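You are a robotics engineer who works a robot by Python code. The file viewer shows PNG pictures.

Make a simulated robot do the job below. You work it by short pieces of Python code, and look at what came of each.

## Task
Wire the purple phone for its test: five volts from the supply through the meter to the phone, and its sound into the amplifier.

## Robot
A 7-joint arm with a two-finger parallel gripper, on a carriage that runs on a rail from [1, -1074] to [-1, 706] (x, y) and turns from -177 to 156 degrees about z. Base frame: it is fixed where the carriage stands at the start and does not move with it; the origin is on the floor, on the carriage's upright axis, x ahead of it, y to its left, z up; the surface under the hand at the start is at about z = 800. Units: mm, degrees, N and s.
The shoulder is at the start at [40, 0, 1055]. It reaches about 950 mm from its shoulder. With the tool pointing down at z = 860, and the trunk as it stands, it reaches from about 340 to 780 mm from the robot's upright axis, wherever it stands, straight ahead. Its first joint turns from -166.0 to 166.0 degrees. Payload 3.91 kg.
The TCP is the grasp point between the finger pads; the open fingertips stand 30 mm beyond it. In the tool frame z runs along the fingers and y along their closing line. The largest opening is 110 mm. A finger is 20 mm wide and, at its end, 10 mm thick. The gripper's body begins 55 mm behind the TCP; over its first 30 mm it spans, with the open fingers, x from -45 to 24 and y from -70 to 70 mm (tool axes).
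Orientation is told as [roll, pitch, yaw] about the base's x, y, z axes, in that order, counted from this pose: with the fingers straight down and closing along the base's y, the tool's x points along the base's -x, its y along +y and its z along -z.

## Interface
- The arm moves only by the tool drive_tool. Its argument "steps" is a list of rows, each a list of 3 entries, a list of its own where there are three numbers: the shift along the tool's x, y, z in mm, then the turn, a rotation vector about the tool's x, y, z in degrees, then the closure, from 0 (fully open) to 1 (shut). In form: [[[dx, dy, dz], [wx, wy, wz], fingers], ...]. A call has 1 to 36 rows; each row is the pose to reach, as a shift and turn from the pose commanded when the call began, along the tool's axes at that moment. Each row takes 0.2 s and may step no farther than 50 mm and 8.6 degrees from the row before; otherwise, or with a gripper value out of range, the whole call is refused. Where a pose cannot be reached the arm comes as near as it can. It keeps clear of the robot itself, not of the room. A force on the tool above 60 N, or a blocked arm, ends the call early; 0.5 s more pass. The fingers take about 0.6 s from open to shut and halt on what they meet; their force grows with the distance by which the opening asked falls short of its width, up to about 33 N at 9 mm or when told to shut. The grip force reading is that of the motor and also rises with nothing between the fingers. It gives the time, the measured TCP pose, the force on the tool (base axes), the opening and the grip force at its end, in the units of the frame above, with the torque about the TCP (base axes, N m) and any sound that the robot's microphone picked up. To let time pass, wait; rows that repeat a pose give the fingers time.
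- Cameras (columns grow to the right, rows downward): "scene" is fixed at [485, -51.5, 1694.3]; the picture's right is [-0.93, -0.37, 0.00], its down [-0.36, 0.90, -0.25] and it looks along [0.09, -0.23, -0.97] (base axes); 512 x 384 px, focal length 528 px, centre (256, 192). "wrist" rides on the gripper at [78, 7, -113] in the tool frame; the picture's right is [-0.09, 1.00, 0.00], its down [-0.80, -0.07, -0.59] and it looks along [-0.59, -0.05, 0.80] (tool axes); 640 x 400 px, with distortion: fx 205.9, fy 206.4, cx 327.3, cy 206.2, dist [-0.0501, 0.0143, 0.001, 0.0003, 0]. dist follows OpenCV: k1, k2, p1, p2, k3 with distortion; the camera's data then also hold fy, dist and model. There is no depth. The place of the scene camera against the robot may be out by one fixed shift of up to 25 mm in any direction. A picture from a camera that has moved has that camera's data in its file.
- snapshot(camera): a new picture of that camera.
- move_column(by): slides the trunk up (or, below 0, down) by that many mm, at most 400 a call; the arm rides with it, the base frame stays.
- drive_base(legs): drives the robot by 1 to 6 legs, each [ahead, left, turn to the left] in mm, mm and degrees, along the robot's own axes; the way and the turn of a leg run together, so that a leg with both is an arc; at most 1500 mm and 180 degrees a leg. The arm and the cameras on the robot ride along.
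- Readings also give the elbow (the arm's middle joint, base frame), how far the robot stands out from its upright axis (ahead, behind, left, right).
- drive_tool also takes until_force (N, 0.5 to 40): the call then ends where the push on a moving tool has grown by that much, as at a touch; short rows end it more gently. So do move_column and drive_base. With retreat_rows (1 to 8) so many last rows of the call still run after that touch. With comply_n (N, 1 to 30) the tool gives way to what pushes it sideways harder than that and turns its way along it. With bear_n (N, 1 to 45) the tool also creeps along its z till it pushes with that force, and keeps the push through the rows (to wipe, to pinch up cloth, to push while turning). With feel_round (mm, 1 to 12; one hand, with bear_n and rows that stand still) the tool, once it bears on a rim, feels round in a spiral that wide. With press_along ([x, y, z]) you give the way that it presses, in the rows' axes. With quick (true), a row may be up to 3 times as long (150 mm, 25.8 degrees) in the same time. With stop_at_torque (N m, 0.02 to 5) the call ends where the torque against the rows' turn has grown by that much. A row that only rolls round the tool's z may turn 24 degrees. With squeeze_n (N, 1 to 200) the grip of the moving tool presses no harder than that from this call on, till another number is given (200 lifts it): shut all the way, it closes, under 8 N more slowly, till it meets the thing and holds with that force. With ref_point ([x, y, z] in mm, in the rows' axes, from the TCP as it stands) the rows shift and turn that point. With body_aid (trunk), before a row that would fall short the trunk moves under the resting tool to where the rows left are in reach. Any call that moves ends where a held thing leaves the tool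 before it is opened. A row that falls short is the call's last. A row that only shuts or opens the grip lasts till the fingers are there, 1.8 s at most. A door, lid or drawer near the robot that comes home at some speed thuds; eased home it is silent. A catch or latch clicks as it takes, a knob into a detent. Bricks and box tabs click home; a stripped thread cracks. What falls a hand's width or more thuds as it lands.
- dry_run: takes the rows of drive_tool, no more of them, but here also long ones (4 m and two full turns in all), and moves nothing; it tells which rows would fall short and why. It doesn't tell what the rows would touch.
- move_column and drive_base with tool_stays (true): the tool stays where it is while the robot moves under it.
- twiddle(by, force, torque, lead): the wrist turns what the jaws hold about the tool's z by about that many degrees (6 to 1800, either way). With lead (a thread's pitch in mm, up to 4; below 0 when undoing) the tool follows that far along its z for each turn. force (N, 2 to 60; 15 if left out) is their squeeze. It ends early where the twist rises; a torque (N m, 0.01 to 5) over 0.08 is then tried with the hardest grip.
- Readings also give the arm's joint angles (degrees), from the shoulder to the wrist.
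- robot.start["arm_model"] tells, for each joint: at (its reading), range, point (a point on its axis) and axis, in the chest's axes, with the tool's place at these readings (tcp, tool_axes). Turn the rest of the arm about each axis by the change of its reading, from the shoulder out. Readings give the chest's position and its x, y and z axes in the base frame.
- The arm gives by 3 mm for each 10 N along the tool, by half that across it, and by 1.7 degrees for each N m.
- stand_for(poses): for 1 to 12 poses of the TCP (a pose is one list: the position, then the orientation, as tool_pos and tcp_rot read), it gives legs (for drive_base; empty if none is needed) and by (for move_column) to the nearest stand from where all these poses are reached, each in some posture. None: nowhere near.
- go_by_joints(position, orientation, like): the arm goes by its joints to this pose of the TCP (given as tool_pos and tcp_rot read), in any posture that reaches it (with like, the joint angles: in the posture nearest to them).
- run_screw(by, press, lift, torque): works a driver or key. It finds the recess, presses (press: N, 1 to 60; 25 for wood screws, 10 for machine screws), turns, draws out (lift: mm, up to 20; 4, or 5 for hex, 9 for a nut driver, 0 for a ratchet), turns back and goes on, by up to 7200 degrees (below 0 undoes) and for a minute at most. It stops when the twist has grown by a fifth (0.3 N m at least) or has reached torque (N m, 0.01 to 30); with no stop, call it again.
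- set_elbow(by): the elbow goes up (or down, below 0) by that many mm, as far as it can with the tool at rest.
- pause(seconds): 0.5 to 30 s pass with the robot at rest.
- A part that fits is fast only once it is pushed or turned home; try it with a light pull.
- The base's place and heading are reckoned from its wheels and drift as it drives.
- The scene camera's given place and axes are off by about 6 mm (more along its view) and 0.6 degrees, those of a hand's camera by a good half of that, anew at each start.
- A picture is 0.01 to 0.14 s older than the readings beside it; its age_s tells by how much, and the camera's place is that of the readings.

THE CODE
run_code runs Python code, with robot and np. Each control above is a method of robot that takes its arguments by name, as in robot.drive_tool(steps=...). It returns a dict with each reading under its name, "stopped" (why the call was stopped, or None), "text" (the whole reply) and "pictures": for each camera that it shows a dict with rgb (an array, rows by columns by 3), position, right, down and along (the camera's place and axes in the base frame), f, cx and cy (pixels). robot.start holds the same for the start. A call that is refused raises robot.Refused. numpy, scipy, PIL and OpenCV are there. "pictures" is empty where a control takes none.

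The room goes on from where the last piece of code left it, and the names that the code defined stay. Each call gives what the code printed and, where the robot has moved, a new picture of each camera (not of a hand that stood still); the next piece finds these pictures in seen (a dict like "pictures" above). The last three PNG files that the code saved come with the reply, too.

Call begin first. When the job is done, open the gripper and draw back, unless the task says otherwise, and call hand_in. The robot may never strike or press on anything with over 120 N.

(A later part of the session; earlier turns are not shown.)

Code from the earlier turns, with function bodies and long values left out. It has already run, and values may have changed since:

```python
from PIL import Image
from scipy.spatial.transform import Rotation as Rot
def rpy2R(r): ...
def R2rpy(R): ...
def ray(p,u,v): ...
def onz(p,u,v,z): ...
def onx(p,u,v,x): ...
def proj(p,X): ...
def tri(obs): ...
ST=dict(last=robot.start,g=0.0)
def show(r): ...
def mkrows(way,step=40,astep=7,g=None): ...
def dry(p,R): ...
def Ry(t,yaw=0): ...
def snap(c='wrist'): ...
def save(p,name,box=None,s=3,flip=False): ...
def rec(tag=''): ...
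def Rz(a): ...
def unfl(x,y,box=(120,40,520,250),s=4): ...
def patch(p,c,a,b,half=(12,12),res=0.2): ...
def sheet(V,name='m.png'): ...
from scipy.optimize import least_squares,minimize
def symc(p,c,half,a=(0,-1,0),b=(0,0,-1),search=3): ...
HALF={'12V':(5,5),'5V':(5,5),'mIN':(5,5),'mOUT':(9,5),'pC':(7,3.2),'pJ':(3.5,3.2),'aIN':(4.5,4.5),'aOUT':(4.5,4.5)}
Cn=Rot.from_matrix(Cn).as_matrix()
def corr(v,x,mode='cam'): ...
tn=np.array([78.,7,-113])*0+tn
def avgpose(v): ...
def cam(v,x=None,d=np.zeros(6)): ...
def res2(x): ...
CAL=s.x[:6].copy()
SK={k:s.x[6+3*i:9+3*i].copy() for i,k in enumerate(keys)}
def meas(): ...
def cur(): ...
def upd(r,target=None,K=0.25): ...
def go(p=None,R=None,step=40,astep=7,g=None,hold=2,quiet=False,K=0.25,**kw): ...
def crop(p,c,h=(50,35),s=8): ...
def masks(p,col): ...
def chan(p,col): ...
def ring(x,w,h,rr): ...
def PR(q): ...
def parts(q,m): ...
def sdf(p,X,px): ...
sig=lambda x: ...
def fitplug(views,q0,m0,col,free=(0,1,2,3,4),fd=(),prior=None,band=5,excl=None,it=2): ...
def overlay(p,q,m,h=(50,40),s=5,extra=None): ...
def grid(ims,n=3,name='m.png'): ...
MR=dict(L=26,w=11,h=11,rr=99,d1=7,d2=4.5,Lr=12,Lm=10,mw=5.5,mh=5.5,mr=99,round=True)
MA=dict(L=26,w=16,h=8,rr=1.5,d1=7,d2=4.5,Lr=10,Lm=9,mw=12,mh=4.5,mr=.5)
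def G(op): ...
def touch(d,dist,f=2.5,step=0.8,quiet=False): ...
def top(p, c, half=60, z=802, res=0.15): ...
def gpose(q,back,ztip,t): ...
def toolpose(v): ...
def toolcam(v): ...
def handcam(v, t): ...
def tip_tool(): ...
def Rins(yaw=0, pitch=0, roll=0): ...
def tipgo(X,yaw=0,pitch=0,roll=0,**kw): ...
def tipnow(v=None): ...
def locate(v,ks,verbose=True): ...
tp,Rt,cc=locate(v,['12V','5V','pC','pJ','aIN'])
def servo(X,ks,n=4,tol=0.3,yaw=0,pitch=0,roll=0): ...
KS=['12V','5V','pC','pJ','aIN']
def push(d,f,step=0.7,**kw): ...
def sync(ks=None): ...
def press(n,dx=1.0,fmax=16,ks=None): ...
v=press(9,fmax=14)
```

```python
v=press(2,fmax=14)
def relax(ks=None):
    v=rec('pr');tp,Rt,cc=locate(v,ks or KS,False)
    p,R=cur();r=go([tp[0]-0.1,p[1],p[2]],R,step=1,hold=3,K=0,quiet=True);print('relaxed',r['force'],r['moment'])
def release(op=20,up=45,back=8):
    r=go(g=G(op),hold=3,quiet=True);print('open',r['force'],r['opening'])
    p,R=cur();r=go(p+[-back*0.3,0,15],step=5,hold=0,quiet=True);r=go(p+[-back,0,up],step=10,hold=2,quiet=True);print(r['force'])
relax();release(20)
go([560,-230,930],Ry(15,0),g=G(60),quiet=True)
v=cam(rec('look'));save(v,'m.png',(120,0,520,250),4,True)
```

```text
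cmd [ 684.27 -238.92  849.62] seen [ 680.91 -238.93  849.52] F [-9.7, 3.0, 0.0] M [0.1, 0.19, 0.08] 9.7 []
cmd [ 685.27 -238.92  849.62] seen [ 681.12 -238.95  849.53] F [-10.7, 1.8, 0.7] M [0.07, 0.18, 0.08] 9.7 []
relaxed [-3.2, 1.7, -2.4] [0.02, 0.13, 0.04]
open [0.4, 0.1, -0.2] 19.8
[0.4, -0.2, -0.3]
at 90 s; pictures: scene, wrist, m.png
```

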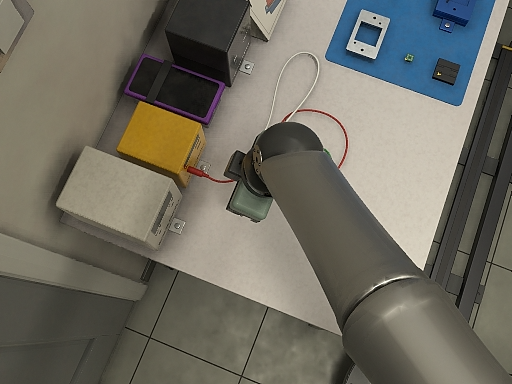

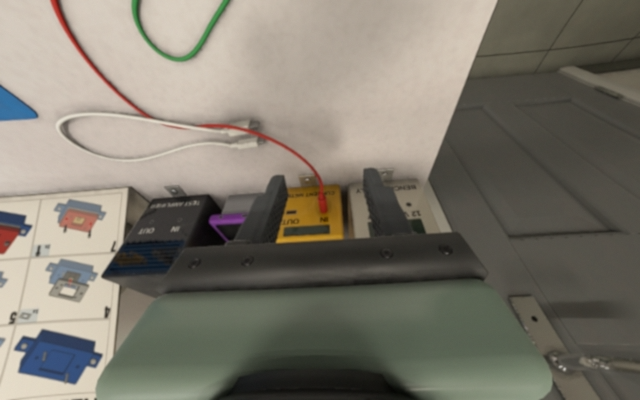

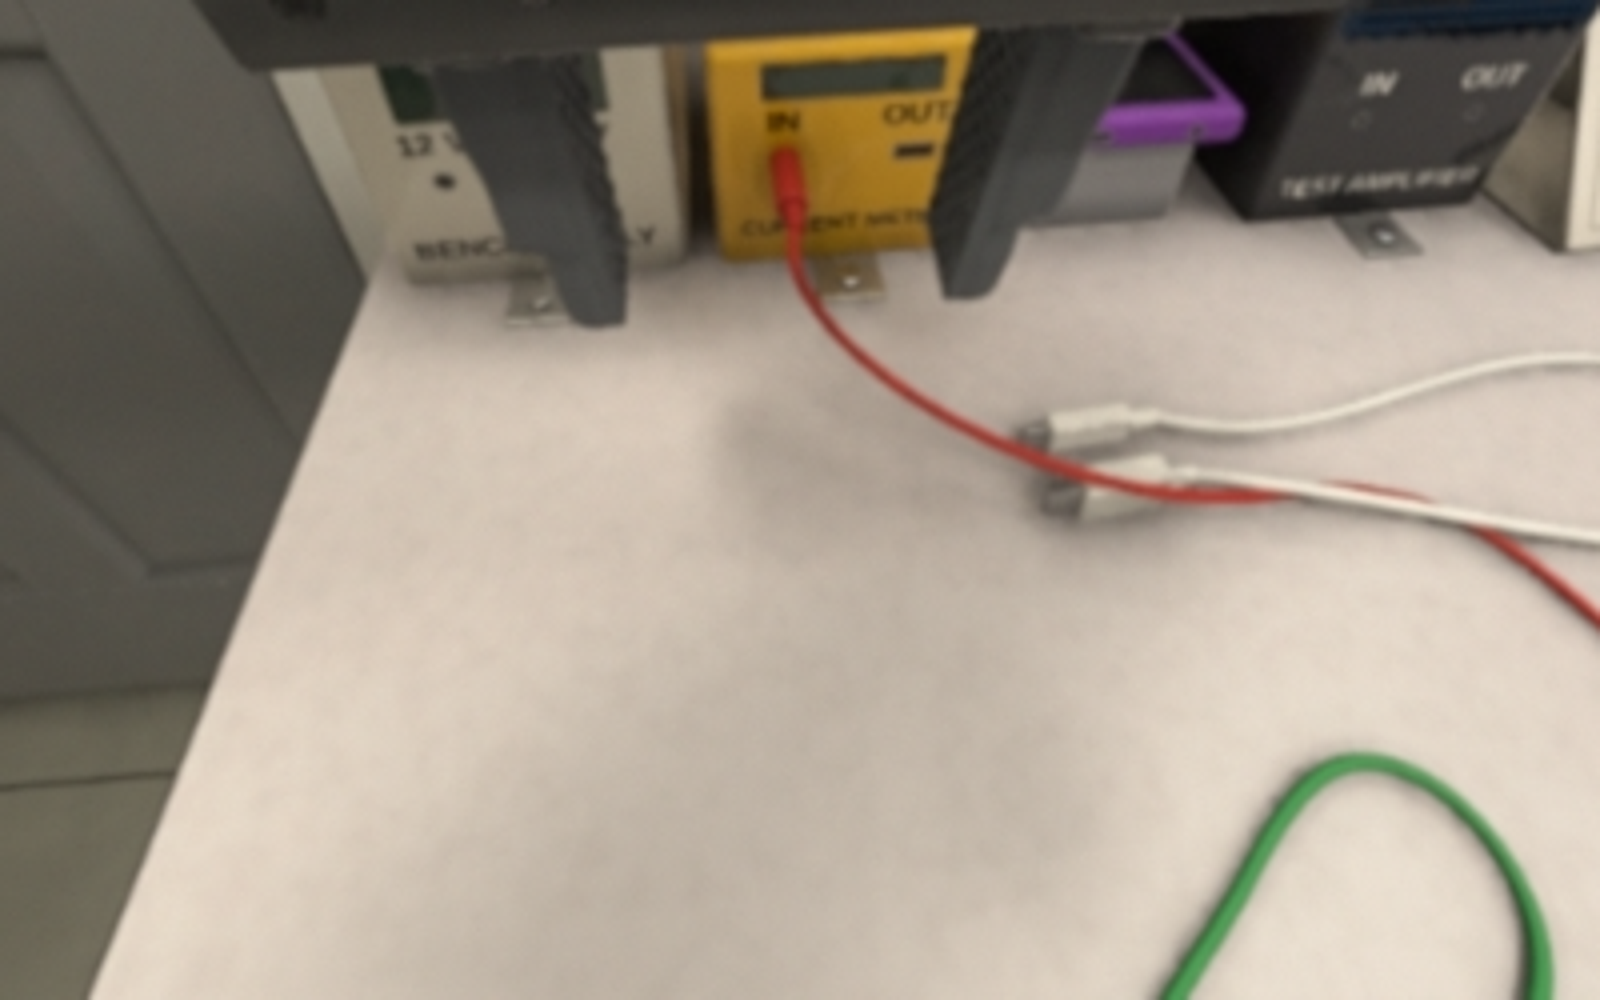

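```python
def views(c,L):
    out=[]
    for dp,R in L:
        go(np.array([c[0],c[1],0])+dp,R,quiet=True,g=G(70));out.append(cam(rec('v')))
    return out
vs=views([445,-310],[([55,0,880],Ry(25,0)),([10,30,865],Ry(15,70)),([-25,20,865],Ry(15,115))])
grid([top(p,[445,-310],45,805,0.18) for p in vs],3)
```

```text
at 96 s; pictures: scene, wrist, m.png
```

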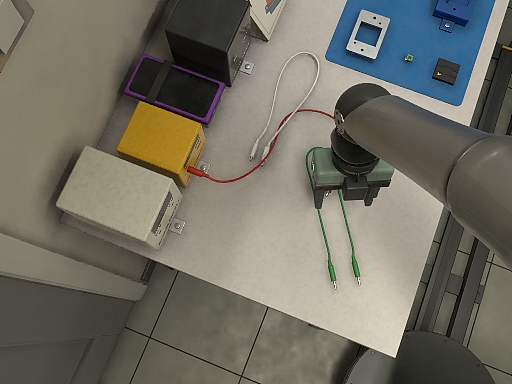

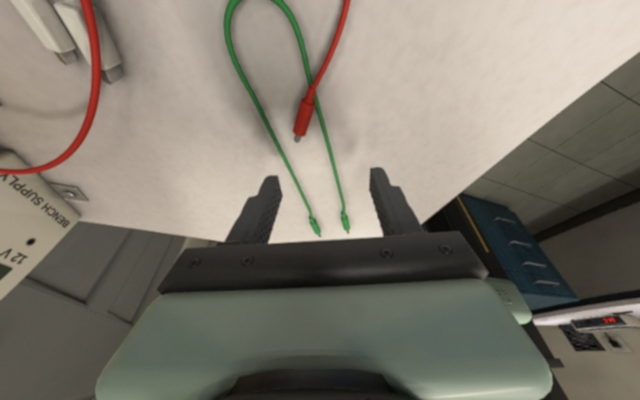

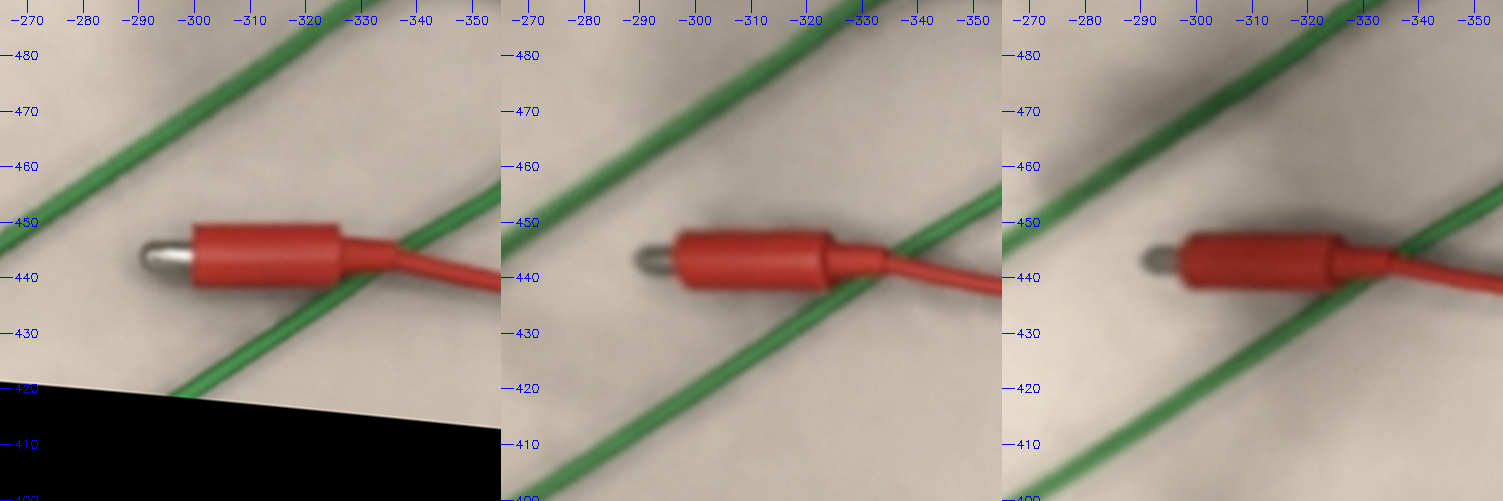

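```python
q,m,e=fitplug(vs,[443.3,-300,805,90,-3,0],MR,'r');print(q,e)
gp,gR=gpose(q,13,803.9,0)
go(gp+[0,0,22],gR,g=G(18),hold=3,quiet=True)
r=go(gp,gR,step=2,hold=3,until_force=2.5)
r=go(g=1,hold=5,squeeze_n=10)
p0,_=cur()
r=go(p0+[0,0,25],step=5,hold=2)
v=rec('g');save(v,'m.png',(270,120,380,240),7,True)
```

```text
[ 443.04 -299.54  806.52   89.87   -1.93    0.  ] 0.1787355944705424
{'stopped': None, 't': 100.9, 'tool_pos': [442.0, -312.9, 833.9], 'tcp_rot': [0.0, 0.0, 90.0], 'force': [-0.8, -0.1, 0.8], 'moment': [0.0, 0.01, 0.01], 'opening': 18.3, 'finger_force': 0.1, 'joint angles': [28.8, 41.7, -11.6, 105.2, 13.6, 34.5, -138.8]}
{'stopped': None, 't': 102.9, 'tool_pos': [442.0, -312.9, 834.0], 'tcp_rot': [0.1, 0.0, 90.0], 'force': [-0.1, -0.5, 0.9], 'moment': [0.01, -0.01, -0.02], 'opening': 10.3, 'finger_force': 8.9, 'joint angles': [28.8, 41.7, -11.6, 105.2, 13.6, 34.5, -138.8]}
{'stopped': None, 't': 104.4, 'tool_pos': [442.0, -313.4, 859.5], 'tcp_rot': [0.0, 0.0, 90.0], 'force': [0.6, -0.2, -0.7], 'moment': [0.0, -0.04, 0.02], 'opening': 10.3, 'finger_force': 7.9, 'joint angles': [28.4, 38.8, -12.2, 105.2, 12.6, 37.2, -138.0]}
at 104 s; pictures: scene, wrist, m.png
```

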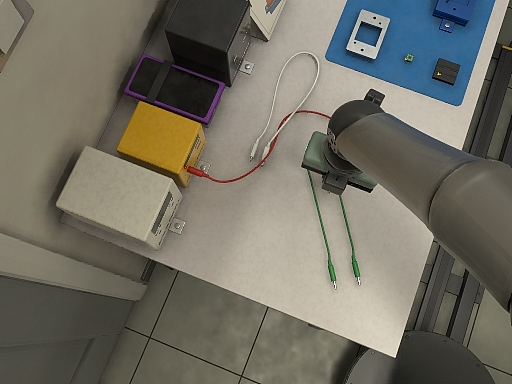

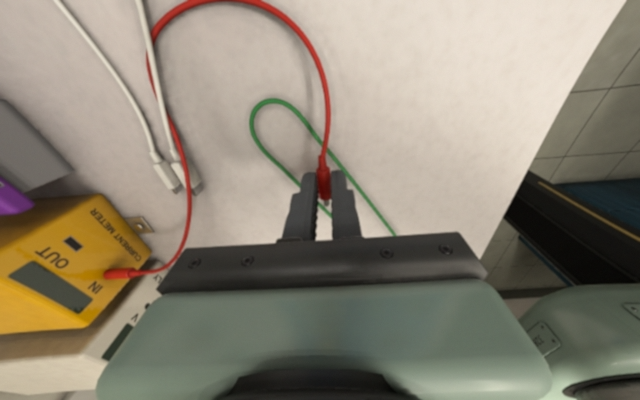

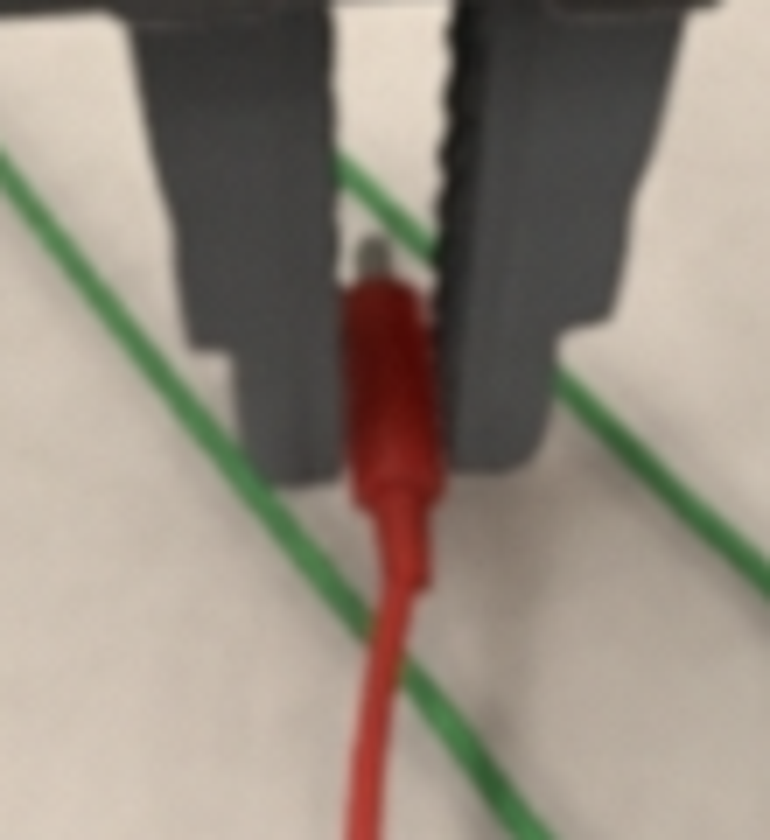

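```python
go([445,-220,865],Ry(0,85),step=15,hold=0,quiet=True)
go([490,-165,860],Ry(0,55),step=15,astep=5,hold=2,quiet=True)
r=go([490,-165,836],step=8,hold=1,quiet=True)
r=go([490,-165,832.5],step=1,hold=2,until_force=3)
r=go(g=G(22),hold=3,quiet=True)
go([490,-165,870],Ry(0,55),step=10,quiet=True)
vs=views([495,-158],[([45,-15,875],Ry(22,-20)),([10,20,865],Ry(15,55)),([-20,25,865],Ry(15,100))])
grid([top(p,[495,-158],45,805,0.18) for p in vs],3)
```

```text
{'stopped': None, 't': 110.6, 'tool_pos': [490.1, -164.4, 834.0], 'tcp_rot': [0.0, -0.2, 55.1], 'force': [-0.4, 0.1, 2.2], 'moment': [0.04, -0.01, 0.0], 'opening': 10.3, 'finger_force': 8.3, 'joint angles': [4.3, 40.0, -19.9, 111.4, 24.2, 32.6, -95.5]}
at 121 s; pictures: scene, wrist, m.png
```

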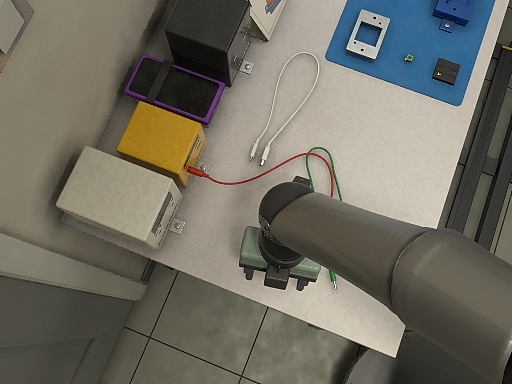

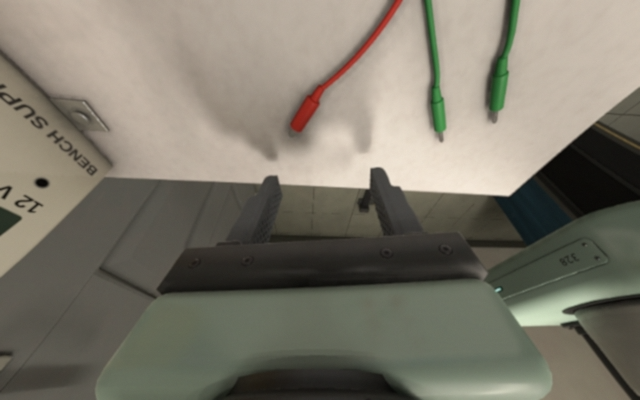

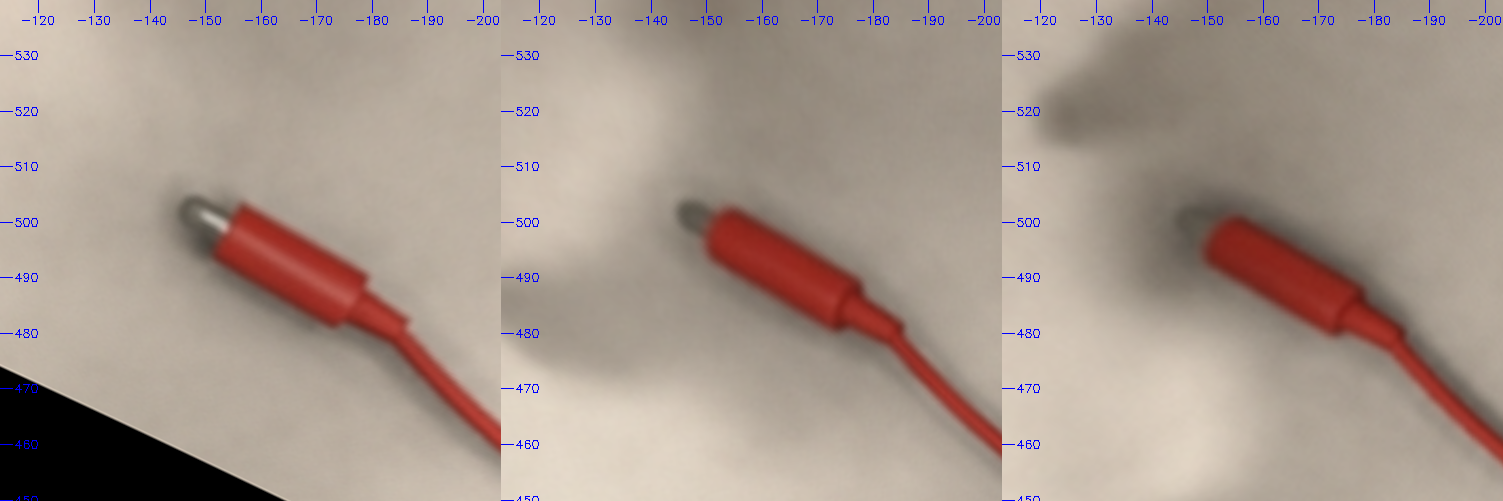

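```python
q,m,e=fitplug(vs,[497.5,-154,805,60,0,0],MR,'r');print(q,e)
def grasp(q,m,col,back,t,zc,op,clear=0.7,sq=200):
    zt=800.3+10*np.sin(np.radians(abs(t)))+clear
    gp,gR=gpose(q,back,zt,t)
    go(gp+[0,0,16],gR,g=G(op),hold=3,quiet=True)
    r=go(gp,gR,step=2,hold=3,until_force=3,quiet=True)
    v=rec('pregrip');h=handcam(v,t)
    tp,Rt=toolpose(v);ft=tp+30*Rt[:,2];print('fingertip',ft,'want',zt)
    zrel=zc-(0.5*ft[2]+0.5*zt)
    qq,_,e=fitplug([h],[back,0,zrel,0,0,0],m,col,free=(0,1,3));print('in hand before',qq,e)
    return v,qq
v,qq=grasp(q,MR,'r',15.5,12,805.15,20)
r=go(g=1,hold=4,squeeze_n=200)
p0,_=cur();r=go(p0+[0,0,40],step=8,hold=3)
v2=rec('lift');h=handcam(v2,12)
q2,_,e=fitplug([h],qq*[1,0,1,0,1,1],MR,'r',free=(0,));print(q2,e)
grid([overlay(handcam(v,12),qq,MR,s=7),overlay(h,qq*[1,0,1,0,1,1],MR,s=7)],2)
```

```text
[ 497.23 -153.89  806.84   59.07   -3.24    0.  ] 0.1713732399099021
fingertip [ 488.31 -167.31  802.62] want 803.0791169081776
in hand before [16.93  0.26  2.3   1.15  0.    0.  ] 0.125676889006523
{'stopped': None, 't': 127.0, 'tool_pos': [485.6, -172.2, 832.0], 'tcp_rot': [0.3, -11.9, 58.7], 'force': [-0.2, -0.2, 0.1], 'moment': [-0.04, -0.01, 0.01], 'opening': 9.6, 'finger_force': 32.9, 'joint angles': [20.3, 38.7, -7.3, 112.5, 31.9, 32.4, -112.5]}
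{'stopped': None, 't': 128.7, 'tool_pos': [485.8, -172.4, 873.0], 'tcp_rot': [0.4, -11.9, 59.0], 'force': [-0.2, 0.0, 0.0], 'moment': [0.02, -0.02, 0.03], 'opening': 9.6, 'finger_force': 32.9, 'joint angles': [18.8, 33.9, -9.1, 112.5, 29.1, 36.9, -109.2]}
[17.13  0.    2.3   0.    0.    0.  ] 0.4541308390762003
at 129 s; pictures: scene, wrist, m.png
```

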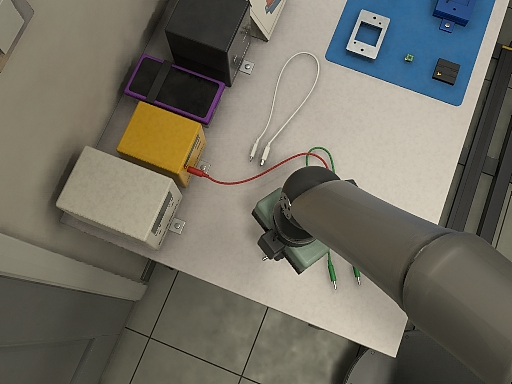

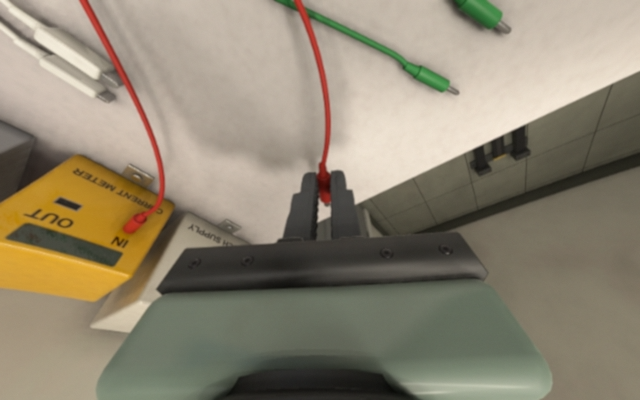

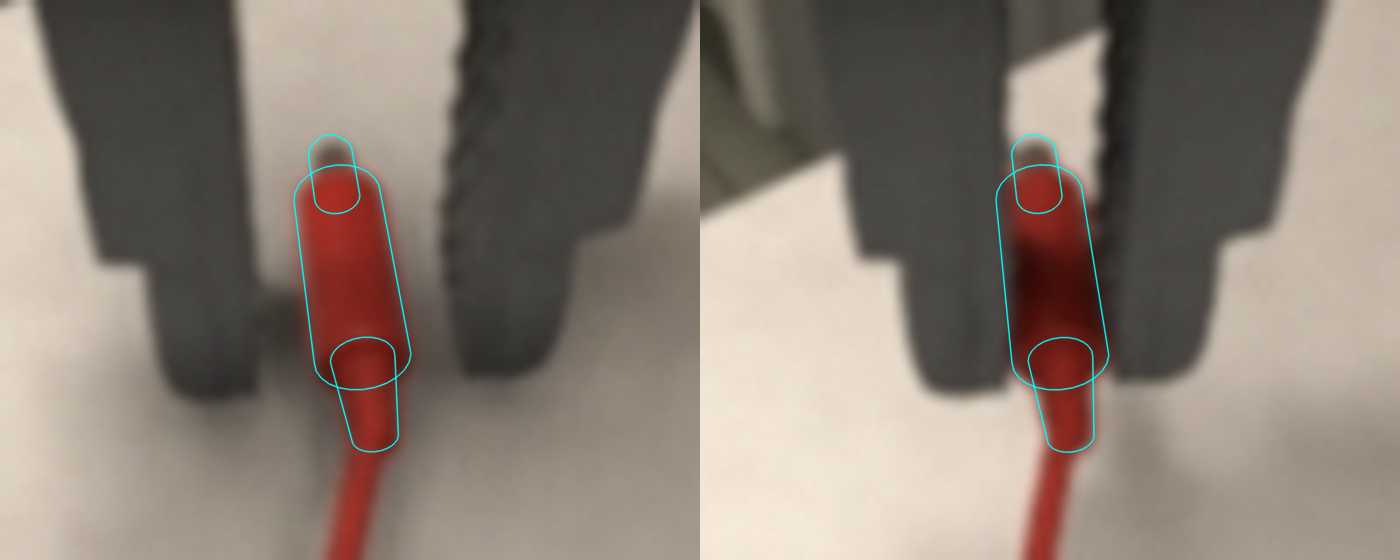

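```python
HOLD=dict(t=12,q=np.array([16.6,0,2.3,0,-1,0.]),m=MR)
tipgo([580,-165,860],20,step=15,astep=5,hold=0,quiet=True)
tipgo([655,-175,850],0,step=15,astep=5,hold=3,quiet=True)
KS=['12V','mOUT','pC','pJ']
v=rec('pre');tp,Rt,cc=locate(v,KS)
save(v,'m0.png',(200,120,450,240),5,True)
ST['cmd']=(tp,Rt)
tipgo(SK['5V']-[3,0,0],step=4,hold=3,K=0,quiet=True)
v,cc=servo(SK['5V']-[2.5,0,0],KS,n=3,tol=0.4)
save(v,'m.png',(280,150,370,240),10,True)
```

```text
12V 0.0 [-0.21  0.49]
   mOUT 0.0 [0.03 0.4 ]
   pC 0.15 [-0.12  0.36]
   pJ 0.43 [0.29 0.43]
d [ 0.19 -0.06  0.24 -0.02 -0.02  0.02] tip [ 655.32 -174.47  849.51] rpy [  0.06 -13.23   0.15] est tip [ 654.87 -175.03  849.77]
err [ 0.6   0.35 -0.08] [  0.07 -13.22   0.19]
at 134 s; pictures: scene, wrist, m0.png, m.png
```

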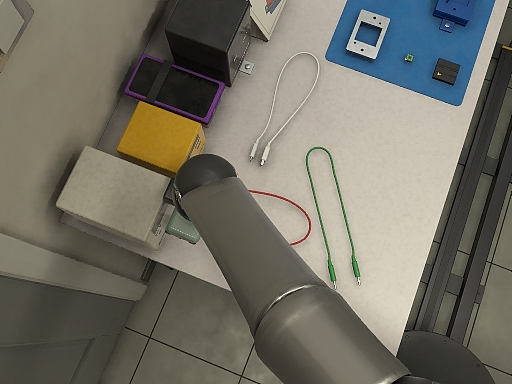

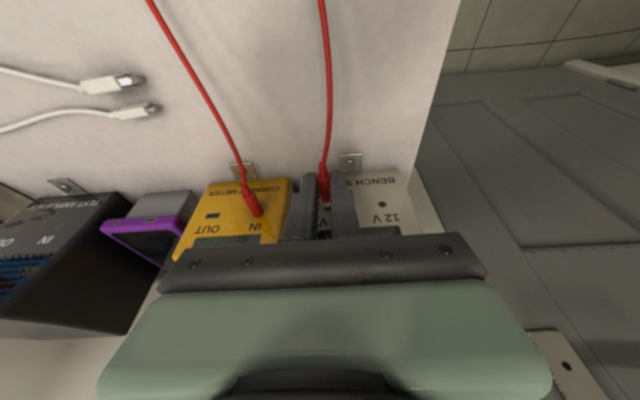

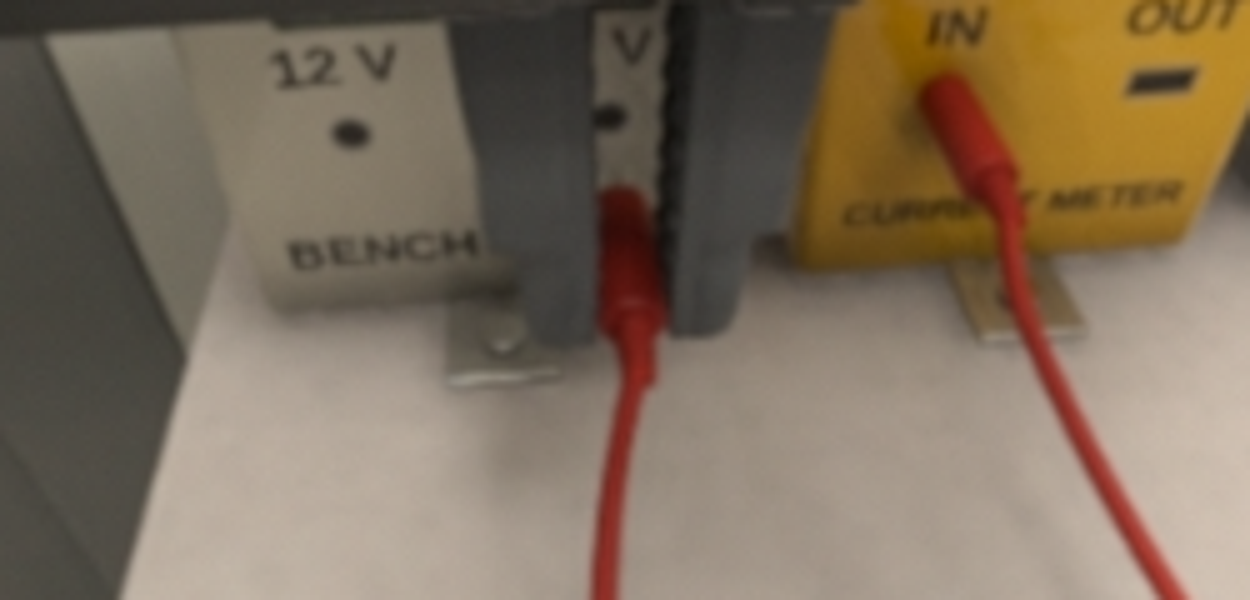

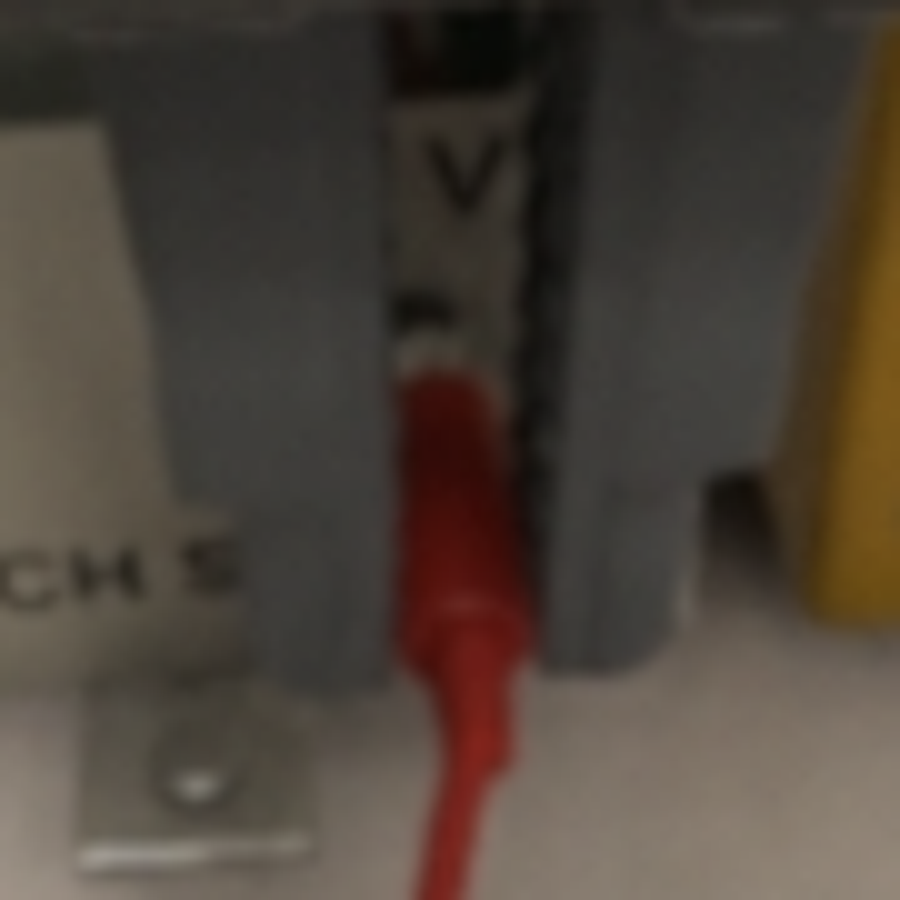

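```python
r=push([9,0.2,0],4)
sync();print(tipnow())
def press(n,dx=1.0,fmax=16,ks=None,after=1):
    left=None
    for i in range(n):
        p,R=cur();r=go(p+[dx,0,0],R,step=1,hold=3,K=0,quiet=True)
        v=rec('pr');tp,Rt,cc=locate(v,ks or KS,False)
        snd=[l for l in r['text'].split('\n') if 'sound' in l or 'click' in l or 'hear' in l]
        print('cmd',tipnow(),'seen',tp+Rt@tip_tool(),'F',r['force'],'M',r['moment'],r['opening'],snd)
        if snd and left is None: left=after+1
        if left is not None:
            left-=1
            if left==0:break
        if -r['force'][0]>fmax or r['stopped']:break
    return v
if tipnow()[0]>672.5: v=press(14,fmax=17)
save(v,'m.png',(280,150,370,240),10,True)
```

```text
{'stopped': "stopped in row 12: the force on the tool changed by as much as was asked; the commanded pose now lies on the row's line, as far along as the tool got", 't': 136.6, 'tool_pos': [639.8, -175.7, 875.3], 'tcp_rot': [0.1, -12.9, 0.3], 'force': [-0.3, 0.9, -0.6], 'moment': [0.01, -0.01, 0.06], 'opening': 9.7, 'finger_force': 32.3, 'joint angles': [-1.4, 48.5, -28.5, 88.7, 40.1, 40.4, -46.2]}
push True [-0.3, 0.9, -0.6] [0.01, -0.01, 0.06] 9.7 tip [ 672.56 -175.47  848.6 ]
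[ 673.26 -175.06  849.35]
cmd [ 674.26 -175.06  849.35] seen [ 673.32 -175.08  849.33] F [-2.4, 1.9, -1.1] M [0.04, 0.15, 0.07] 9.7 []
cmd [ 675.26 -175.06  849.35] seen [ 673.33 -175.09  849.31] F [-3.7, 1.7, -1.3] M [0.05, 0.12, 0.06] 9.7 []
cmd [ 676.26 -175.06  849.35] seen [ 673.68 -175.07  849.33] F [-5.6, 0.8, -1.8] M [0.06, 0.19, 0.02] 9.7 []
cmd [ 677.26 -175.06  849.35] seen [ 674.69 -175.05  849.33] F [-6.2, 2.9, -1.5] M [0.06, 0.23, 0.04] 9.7 []
cmd [ 678.26 -175.06  849.35] seen [ 675.1  -175.04  849.33] F [-8.4, 1.6, -0.5] M [0.04, 0.21, 0.06] 9.7 []
cmd [ 679.26 -175.06  849.35] seen [ 675.65 -175.07  849.36] F [-9.5, 1.7, -1.7] M [0.03, 0.28, 0.06] 9.7 []
cmd [ 680.26 -175.06  849.35] seen [ 675.89 -175.05  849.34] F [-10.0, 1.4, -1.6] M [0.02, 0.33, 0.03] 9.7 []
cmd [ 681.26 -175.06  849.35] seen [ 676.42 -175.05  849.33] F [-11.6, 1.3, -1.4] M [0.07, 0.36, 0.04] 9.7 []
cmd [ 682.26 -175.06  849.35] seen [ 678.29 -175.05  849.29] F [-9.2, 1.1, -2.7] M [0.05, 0.28, 0.04] 9.7 []
cmd [ 683.26 -175.06  849.35] seen [ 679.05 -175.07  849.3 ] F [-8.9, 1.3, -2.2] M [0.02, 0.29, 0.02] 9.7 ['heard: snap']
cmd [ 684.26 -175.06  849.35] seen [ 680.21 -175.09  849.28] F [-8.6, 2.3, -1.3] M [0.03, 0.3, 0.04] 9.7 []
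at 146 s; pictures: scene, wrist, m.png
```

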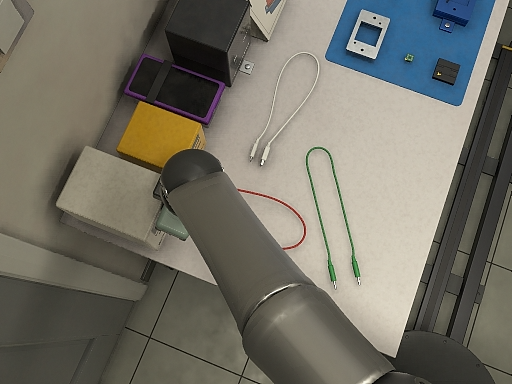

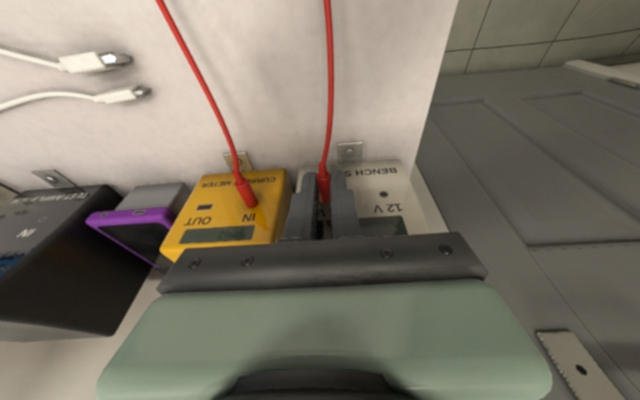

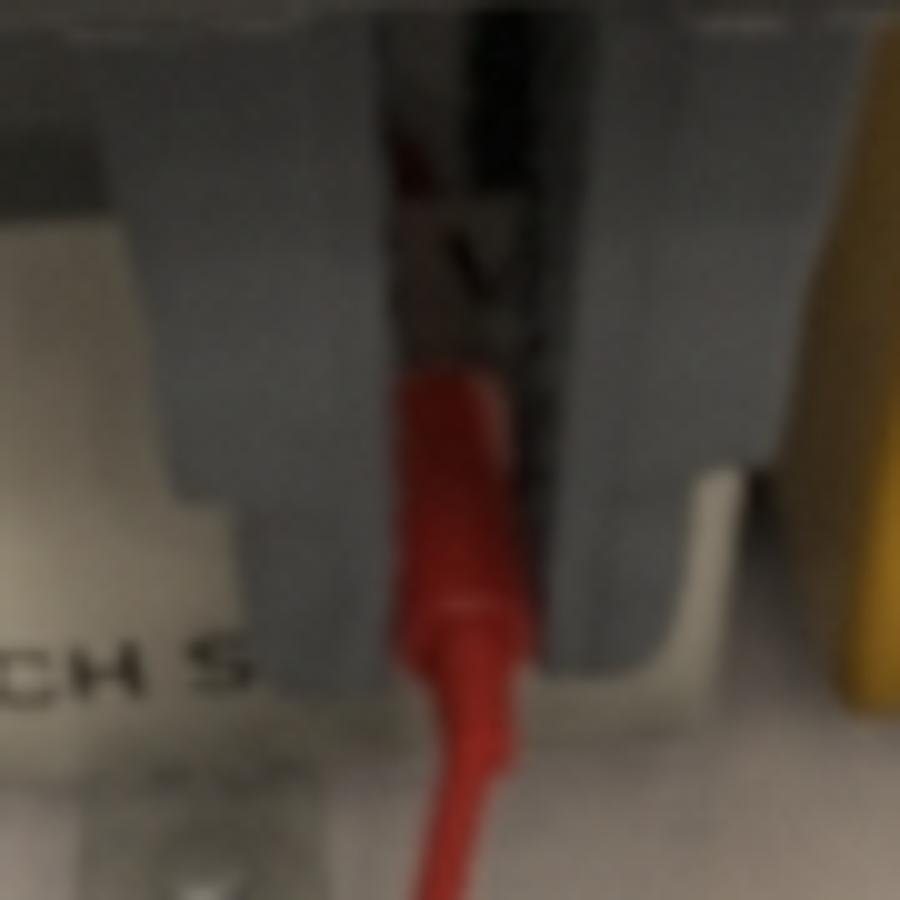

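```python
v=press(5,fmax=14)
relax();release(20)
go([590,-200,930],Ry(15,0),g=G(90),quiet=True)
go([600,-260,900],Ry(25,35),quiet=True)
v=rec('look');tp,Rt,cc=locate(v,['12V','mOUT','pC','pJ'])
out=[]
for k in('5V','mIN'):
    q,m,e=fitplug([cc],np.r_[SK[k],0,0,0],MR,'r',free=(0,));print(k,q,e)
    out.append(overlay(cc,np.r_[SK[k],0,0,0],MR,h=(35,30),s=10))
grid(out,2)
```

```text
cmd [ 685.26 -175.06  849.35] seen [ 680.49 -175.07  849.26] F [-10.8, 1.7, -1.1] M [0.07, 0.29, 0.06] 9.7 []
cmd [ 686.26 -175.06  849.35] seen [ 680.51 -175.05  849.2 ] F [-14.4, 3.3, -0.7] M [0.07, 0.35, 0.07] 9.7 []
relaxed [-1.5, 2.6, -2.3] [0.05, 0.13, 0.03]
open [0.5, 1.0, -0.5] 19.5
[-0.3, -0.6, 0.5]
   12V 0.0 [ 0.79 -0.26]
   mOUT 0.72 [ 5.32 -8.18]
   pC 0.1 [ 0.12 -0.01]
   pJ 0.11 [0.02 0.17]
d [-0.37  0.07  0.25  0.02  0.03 -0.05] tip [ 630.53 -238.8   881.04] rpy [  0.18 -24.81  34.97] est tip [ 631.07 -238.55  880.73]
5V [ 669.72 -175.16  849.95    0.      0.      0.  ] 0.23501047662390906
mIN [ 670.66 -239.02  849.82    0.      0.      0.  ] 0.31127498396637304
at 156 s; pictures: scene, wrist, m.png
```

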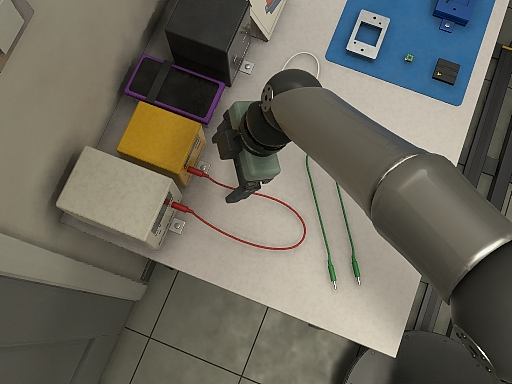

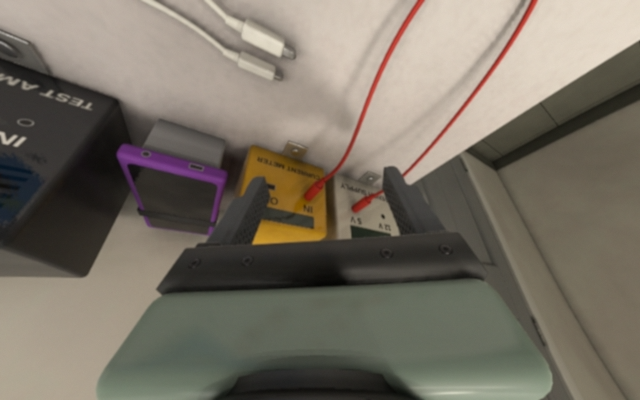

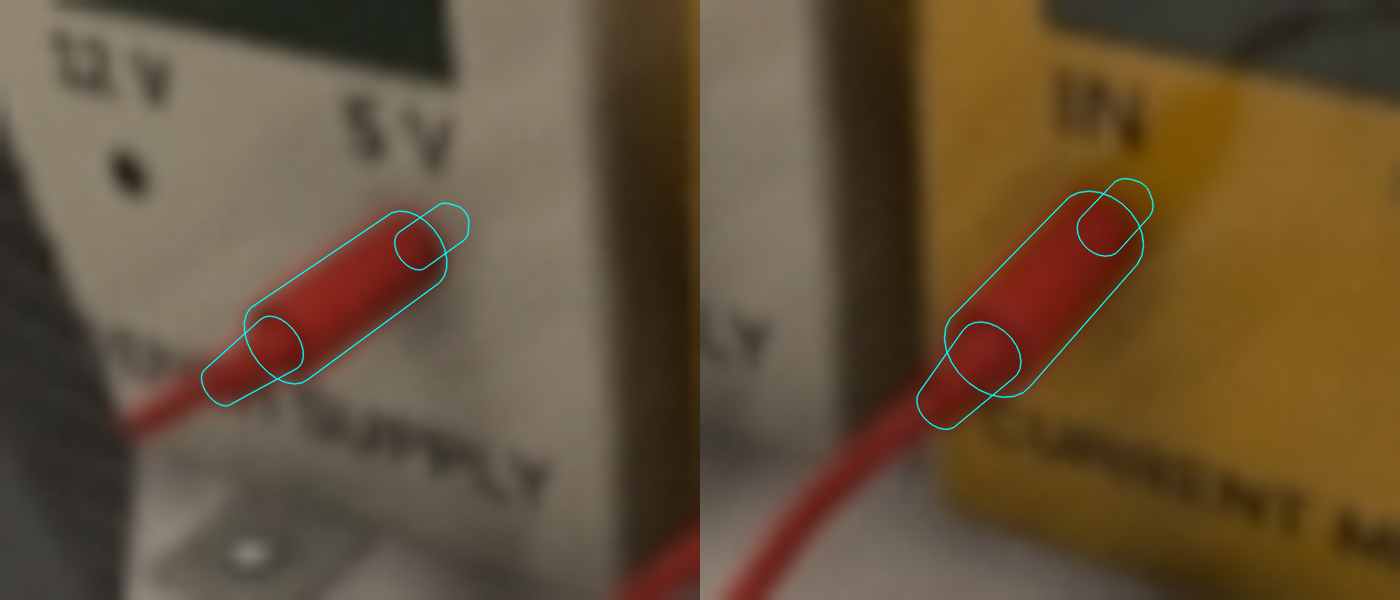

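```python
go([560,-300,920],Ry(15,35),quiet=True)
vs=views([575,-325],[([40,0,885],Ry(22,0)),([-5,10,880],Ry(8,88)),([-50,10,885],Ry(15,50))])
grid([top(p,[575,-325],45,808,0.18) for p in vs],3)
```

```text
at 164 s; pictures: scene, wrist, m.png
```

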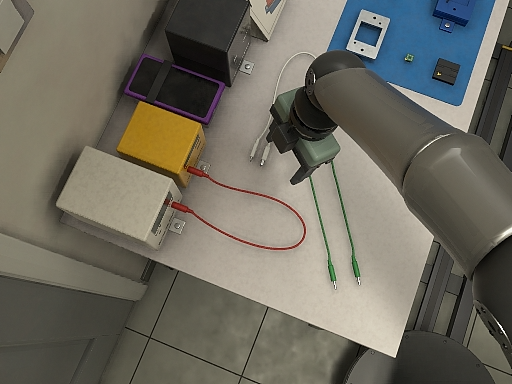

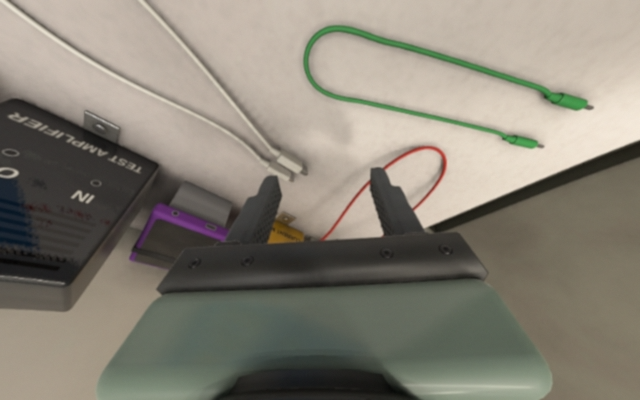

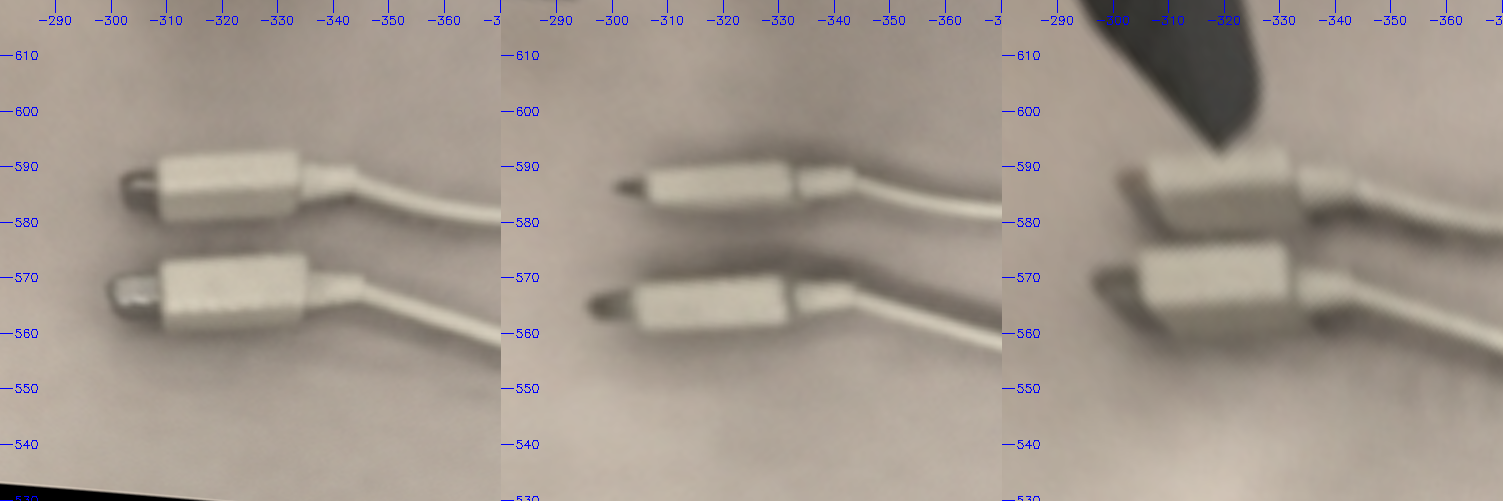

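```python
qA=np.array([565.2,-309,808,92.5,0,90]);MA.update(L=25,w=16,h=8.5,Lm=9.5)
gp,gR=gpose(qA,13,808.7,0)
def Rroll(yaw,phi,t=0): return Rz(yaw)@Rot.from_euler('x',phi,degrees=True).as_matrix()@Ry(t)
print(Rroll(90,-45)[:,2])
go(gp+[0,0,25],gR,g=G(13.5),hold=3)
Rr=Rroll(85,-45);dry(np.array([525,-310,812])-30*Rr[:,2],Rr)
go(gp+[0,0,10],gR,hold=3,quiet=True)
v=rec('h');save(v,'m.png',(270,120,380,240),7,True)
Image.fromarray(top(cam(v),[572,-322],30,814,0.1)).save('m2.png')
```

```text
[ 0.71 -0.   -0.71]
{'stopped': None, 't': 166.1, 'tool_pos': [565.1, -322.6, 864.4], 'tcp_rot': [-0.1, 0.0, 92.5], 'force': [-0.4, 0.5, 0.6], 'moment': [-0.02, 0.01, 0.0], 'opening': 13.9, 'finger_force': 0.1, 'joint angles': [22.9, 50.8, -13.9, 79.8, 14.0, 51.0, -133.0]}
every row is in reach
at 167 s; pictures: scene, wrist, m.png, m2.png
```

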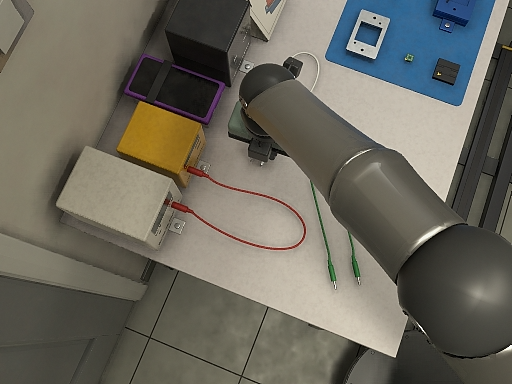

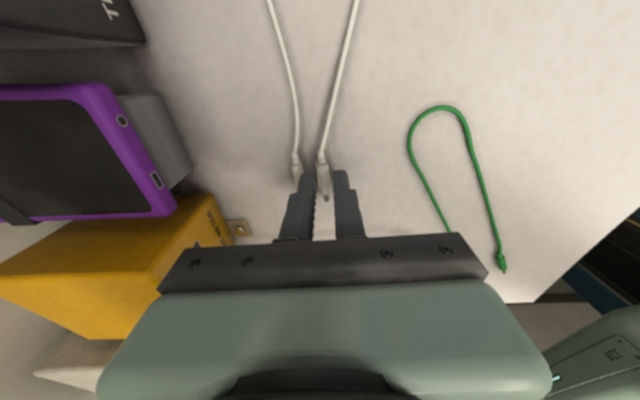

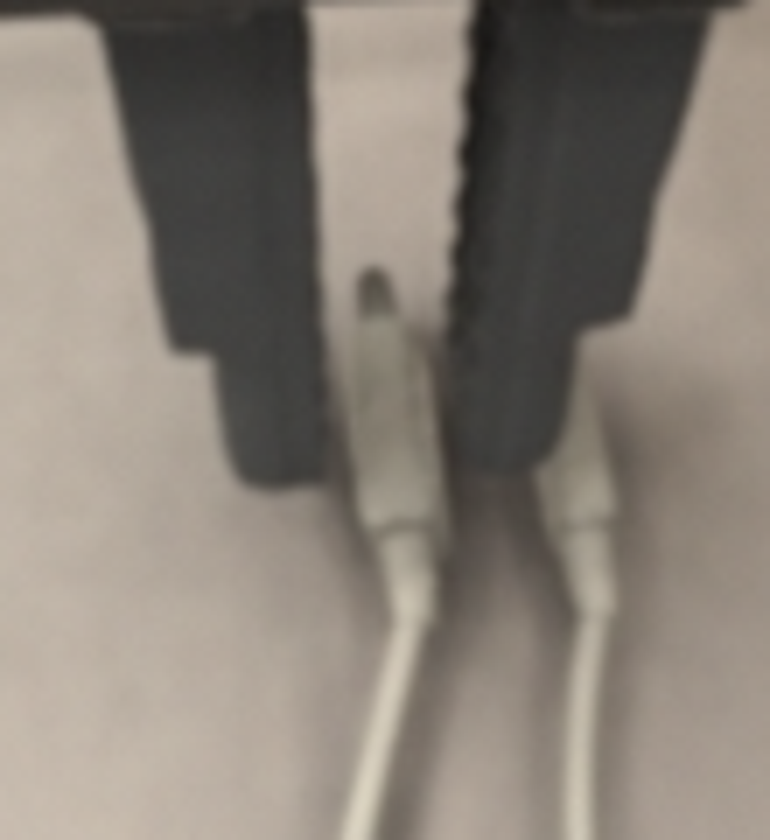

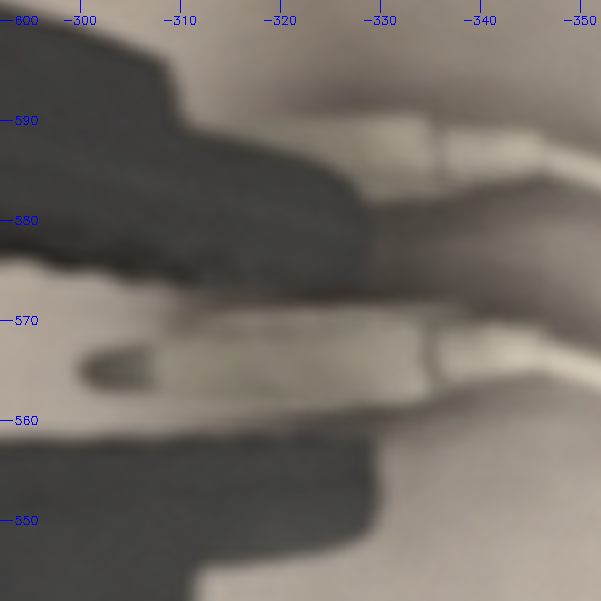

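```python
r=go(gp,gR,step=2,hold=2,until_force=2.5)
r=go(g=1,hold=5,squeeze_n=15)
def ftgo(X,R,**kw): return go(np.array(X,float)-30*R[:,2],R,**kw)
ftgo([565,-322,830],gR,step=6,hold=0,quiet=True)
ftgo([530,-312,835],Rroll(88,0),step=10,hold=0,quiet=True)
for ph in(-15,-30,-45): r=ftgo([530,-312,830],Rroll(88,ph),astep=5,hold=0 if ph>-45 else 3,quiet=ph>-45)
v=rec('h');save(v,'m.png',(200,60,440,240),5,True)
```

```text
{'stopped': None, 't': 168.8, 'tool_pos': [564.9, -321.9, 838.9], 'tcp_rot': [-0.1, -0.2, 92.4], 'force': [0.2, -0.3, 0.2], 'moment': [0.0, 0.02, 0.01], 'opening': 13.9, 'finger_force': 0.0, 'joint angles': [23.4, 53.1, -13.1, 79.8, 14.2, 48.6, -133.1]}
{'stopped': None, 't': 170.6, 'tool_pos': [564.9, -321.9, 838.9], 'tcp_rot': [-0.1, -0.2, 92.4], 'force': [-0.9, 0.1, -0.2], 'moment': [0.01, 0.0, -0.01], 'opening': 8.0, 'finger_force': 16.0, 'joint angles': [23.4, 53.1, -13.1, 79.8, 14.2, 48.6, -133.1]}
{'stopped': None, 't': 176.6, 'tool_pos': [508.8, -312.1, 850.6], 'tcp_rot': [-45.3, 0.1, 87.9], 'force': [-0.4, -0.6, 0.2], 'moment': [0.01, 0.01, 0.02], 'opening': 8.0, 'finger_force': 15.6, 'joint angles': [82.7, 55.2, 48.9, 117.4, 9.0, -9.7, -156.8]}
at 177 s; pictures: scene, wrist, m.png
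```

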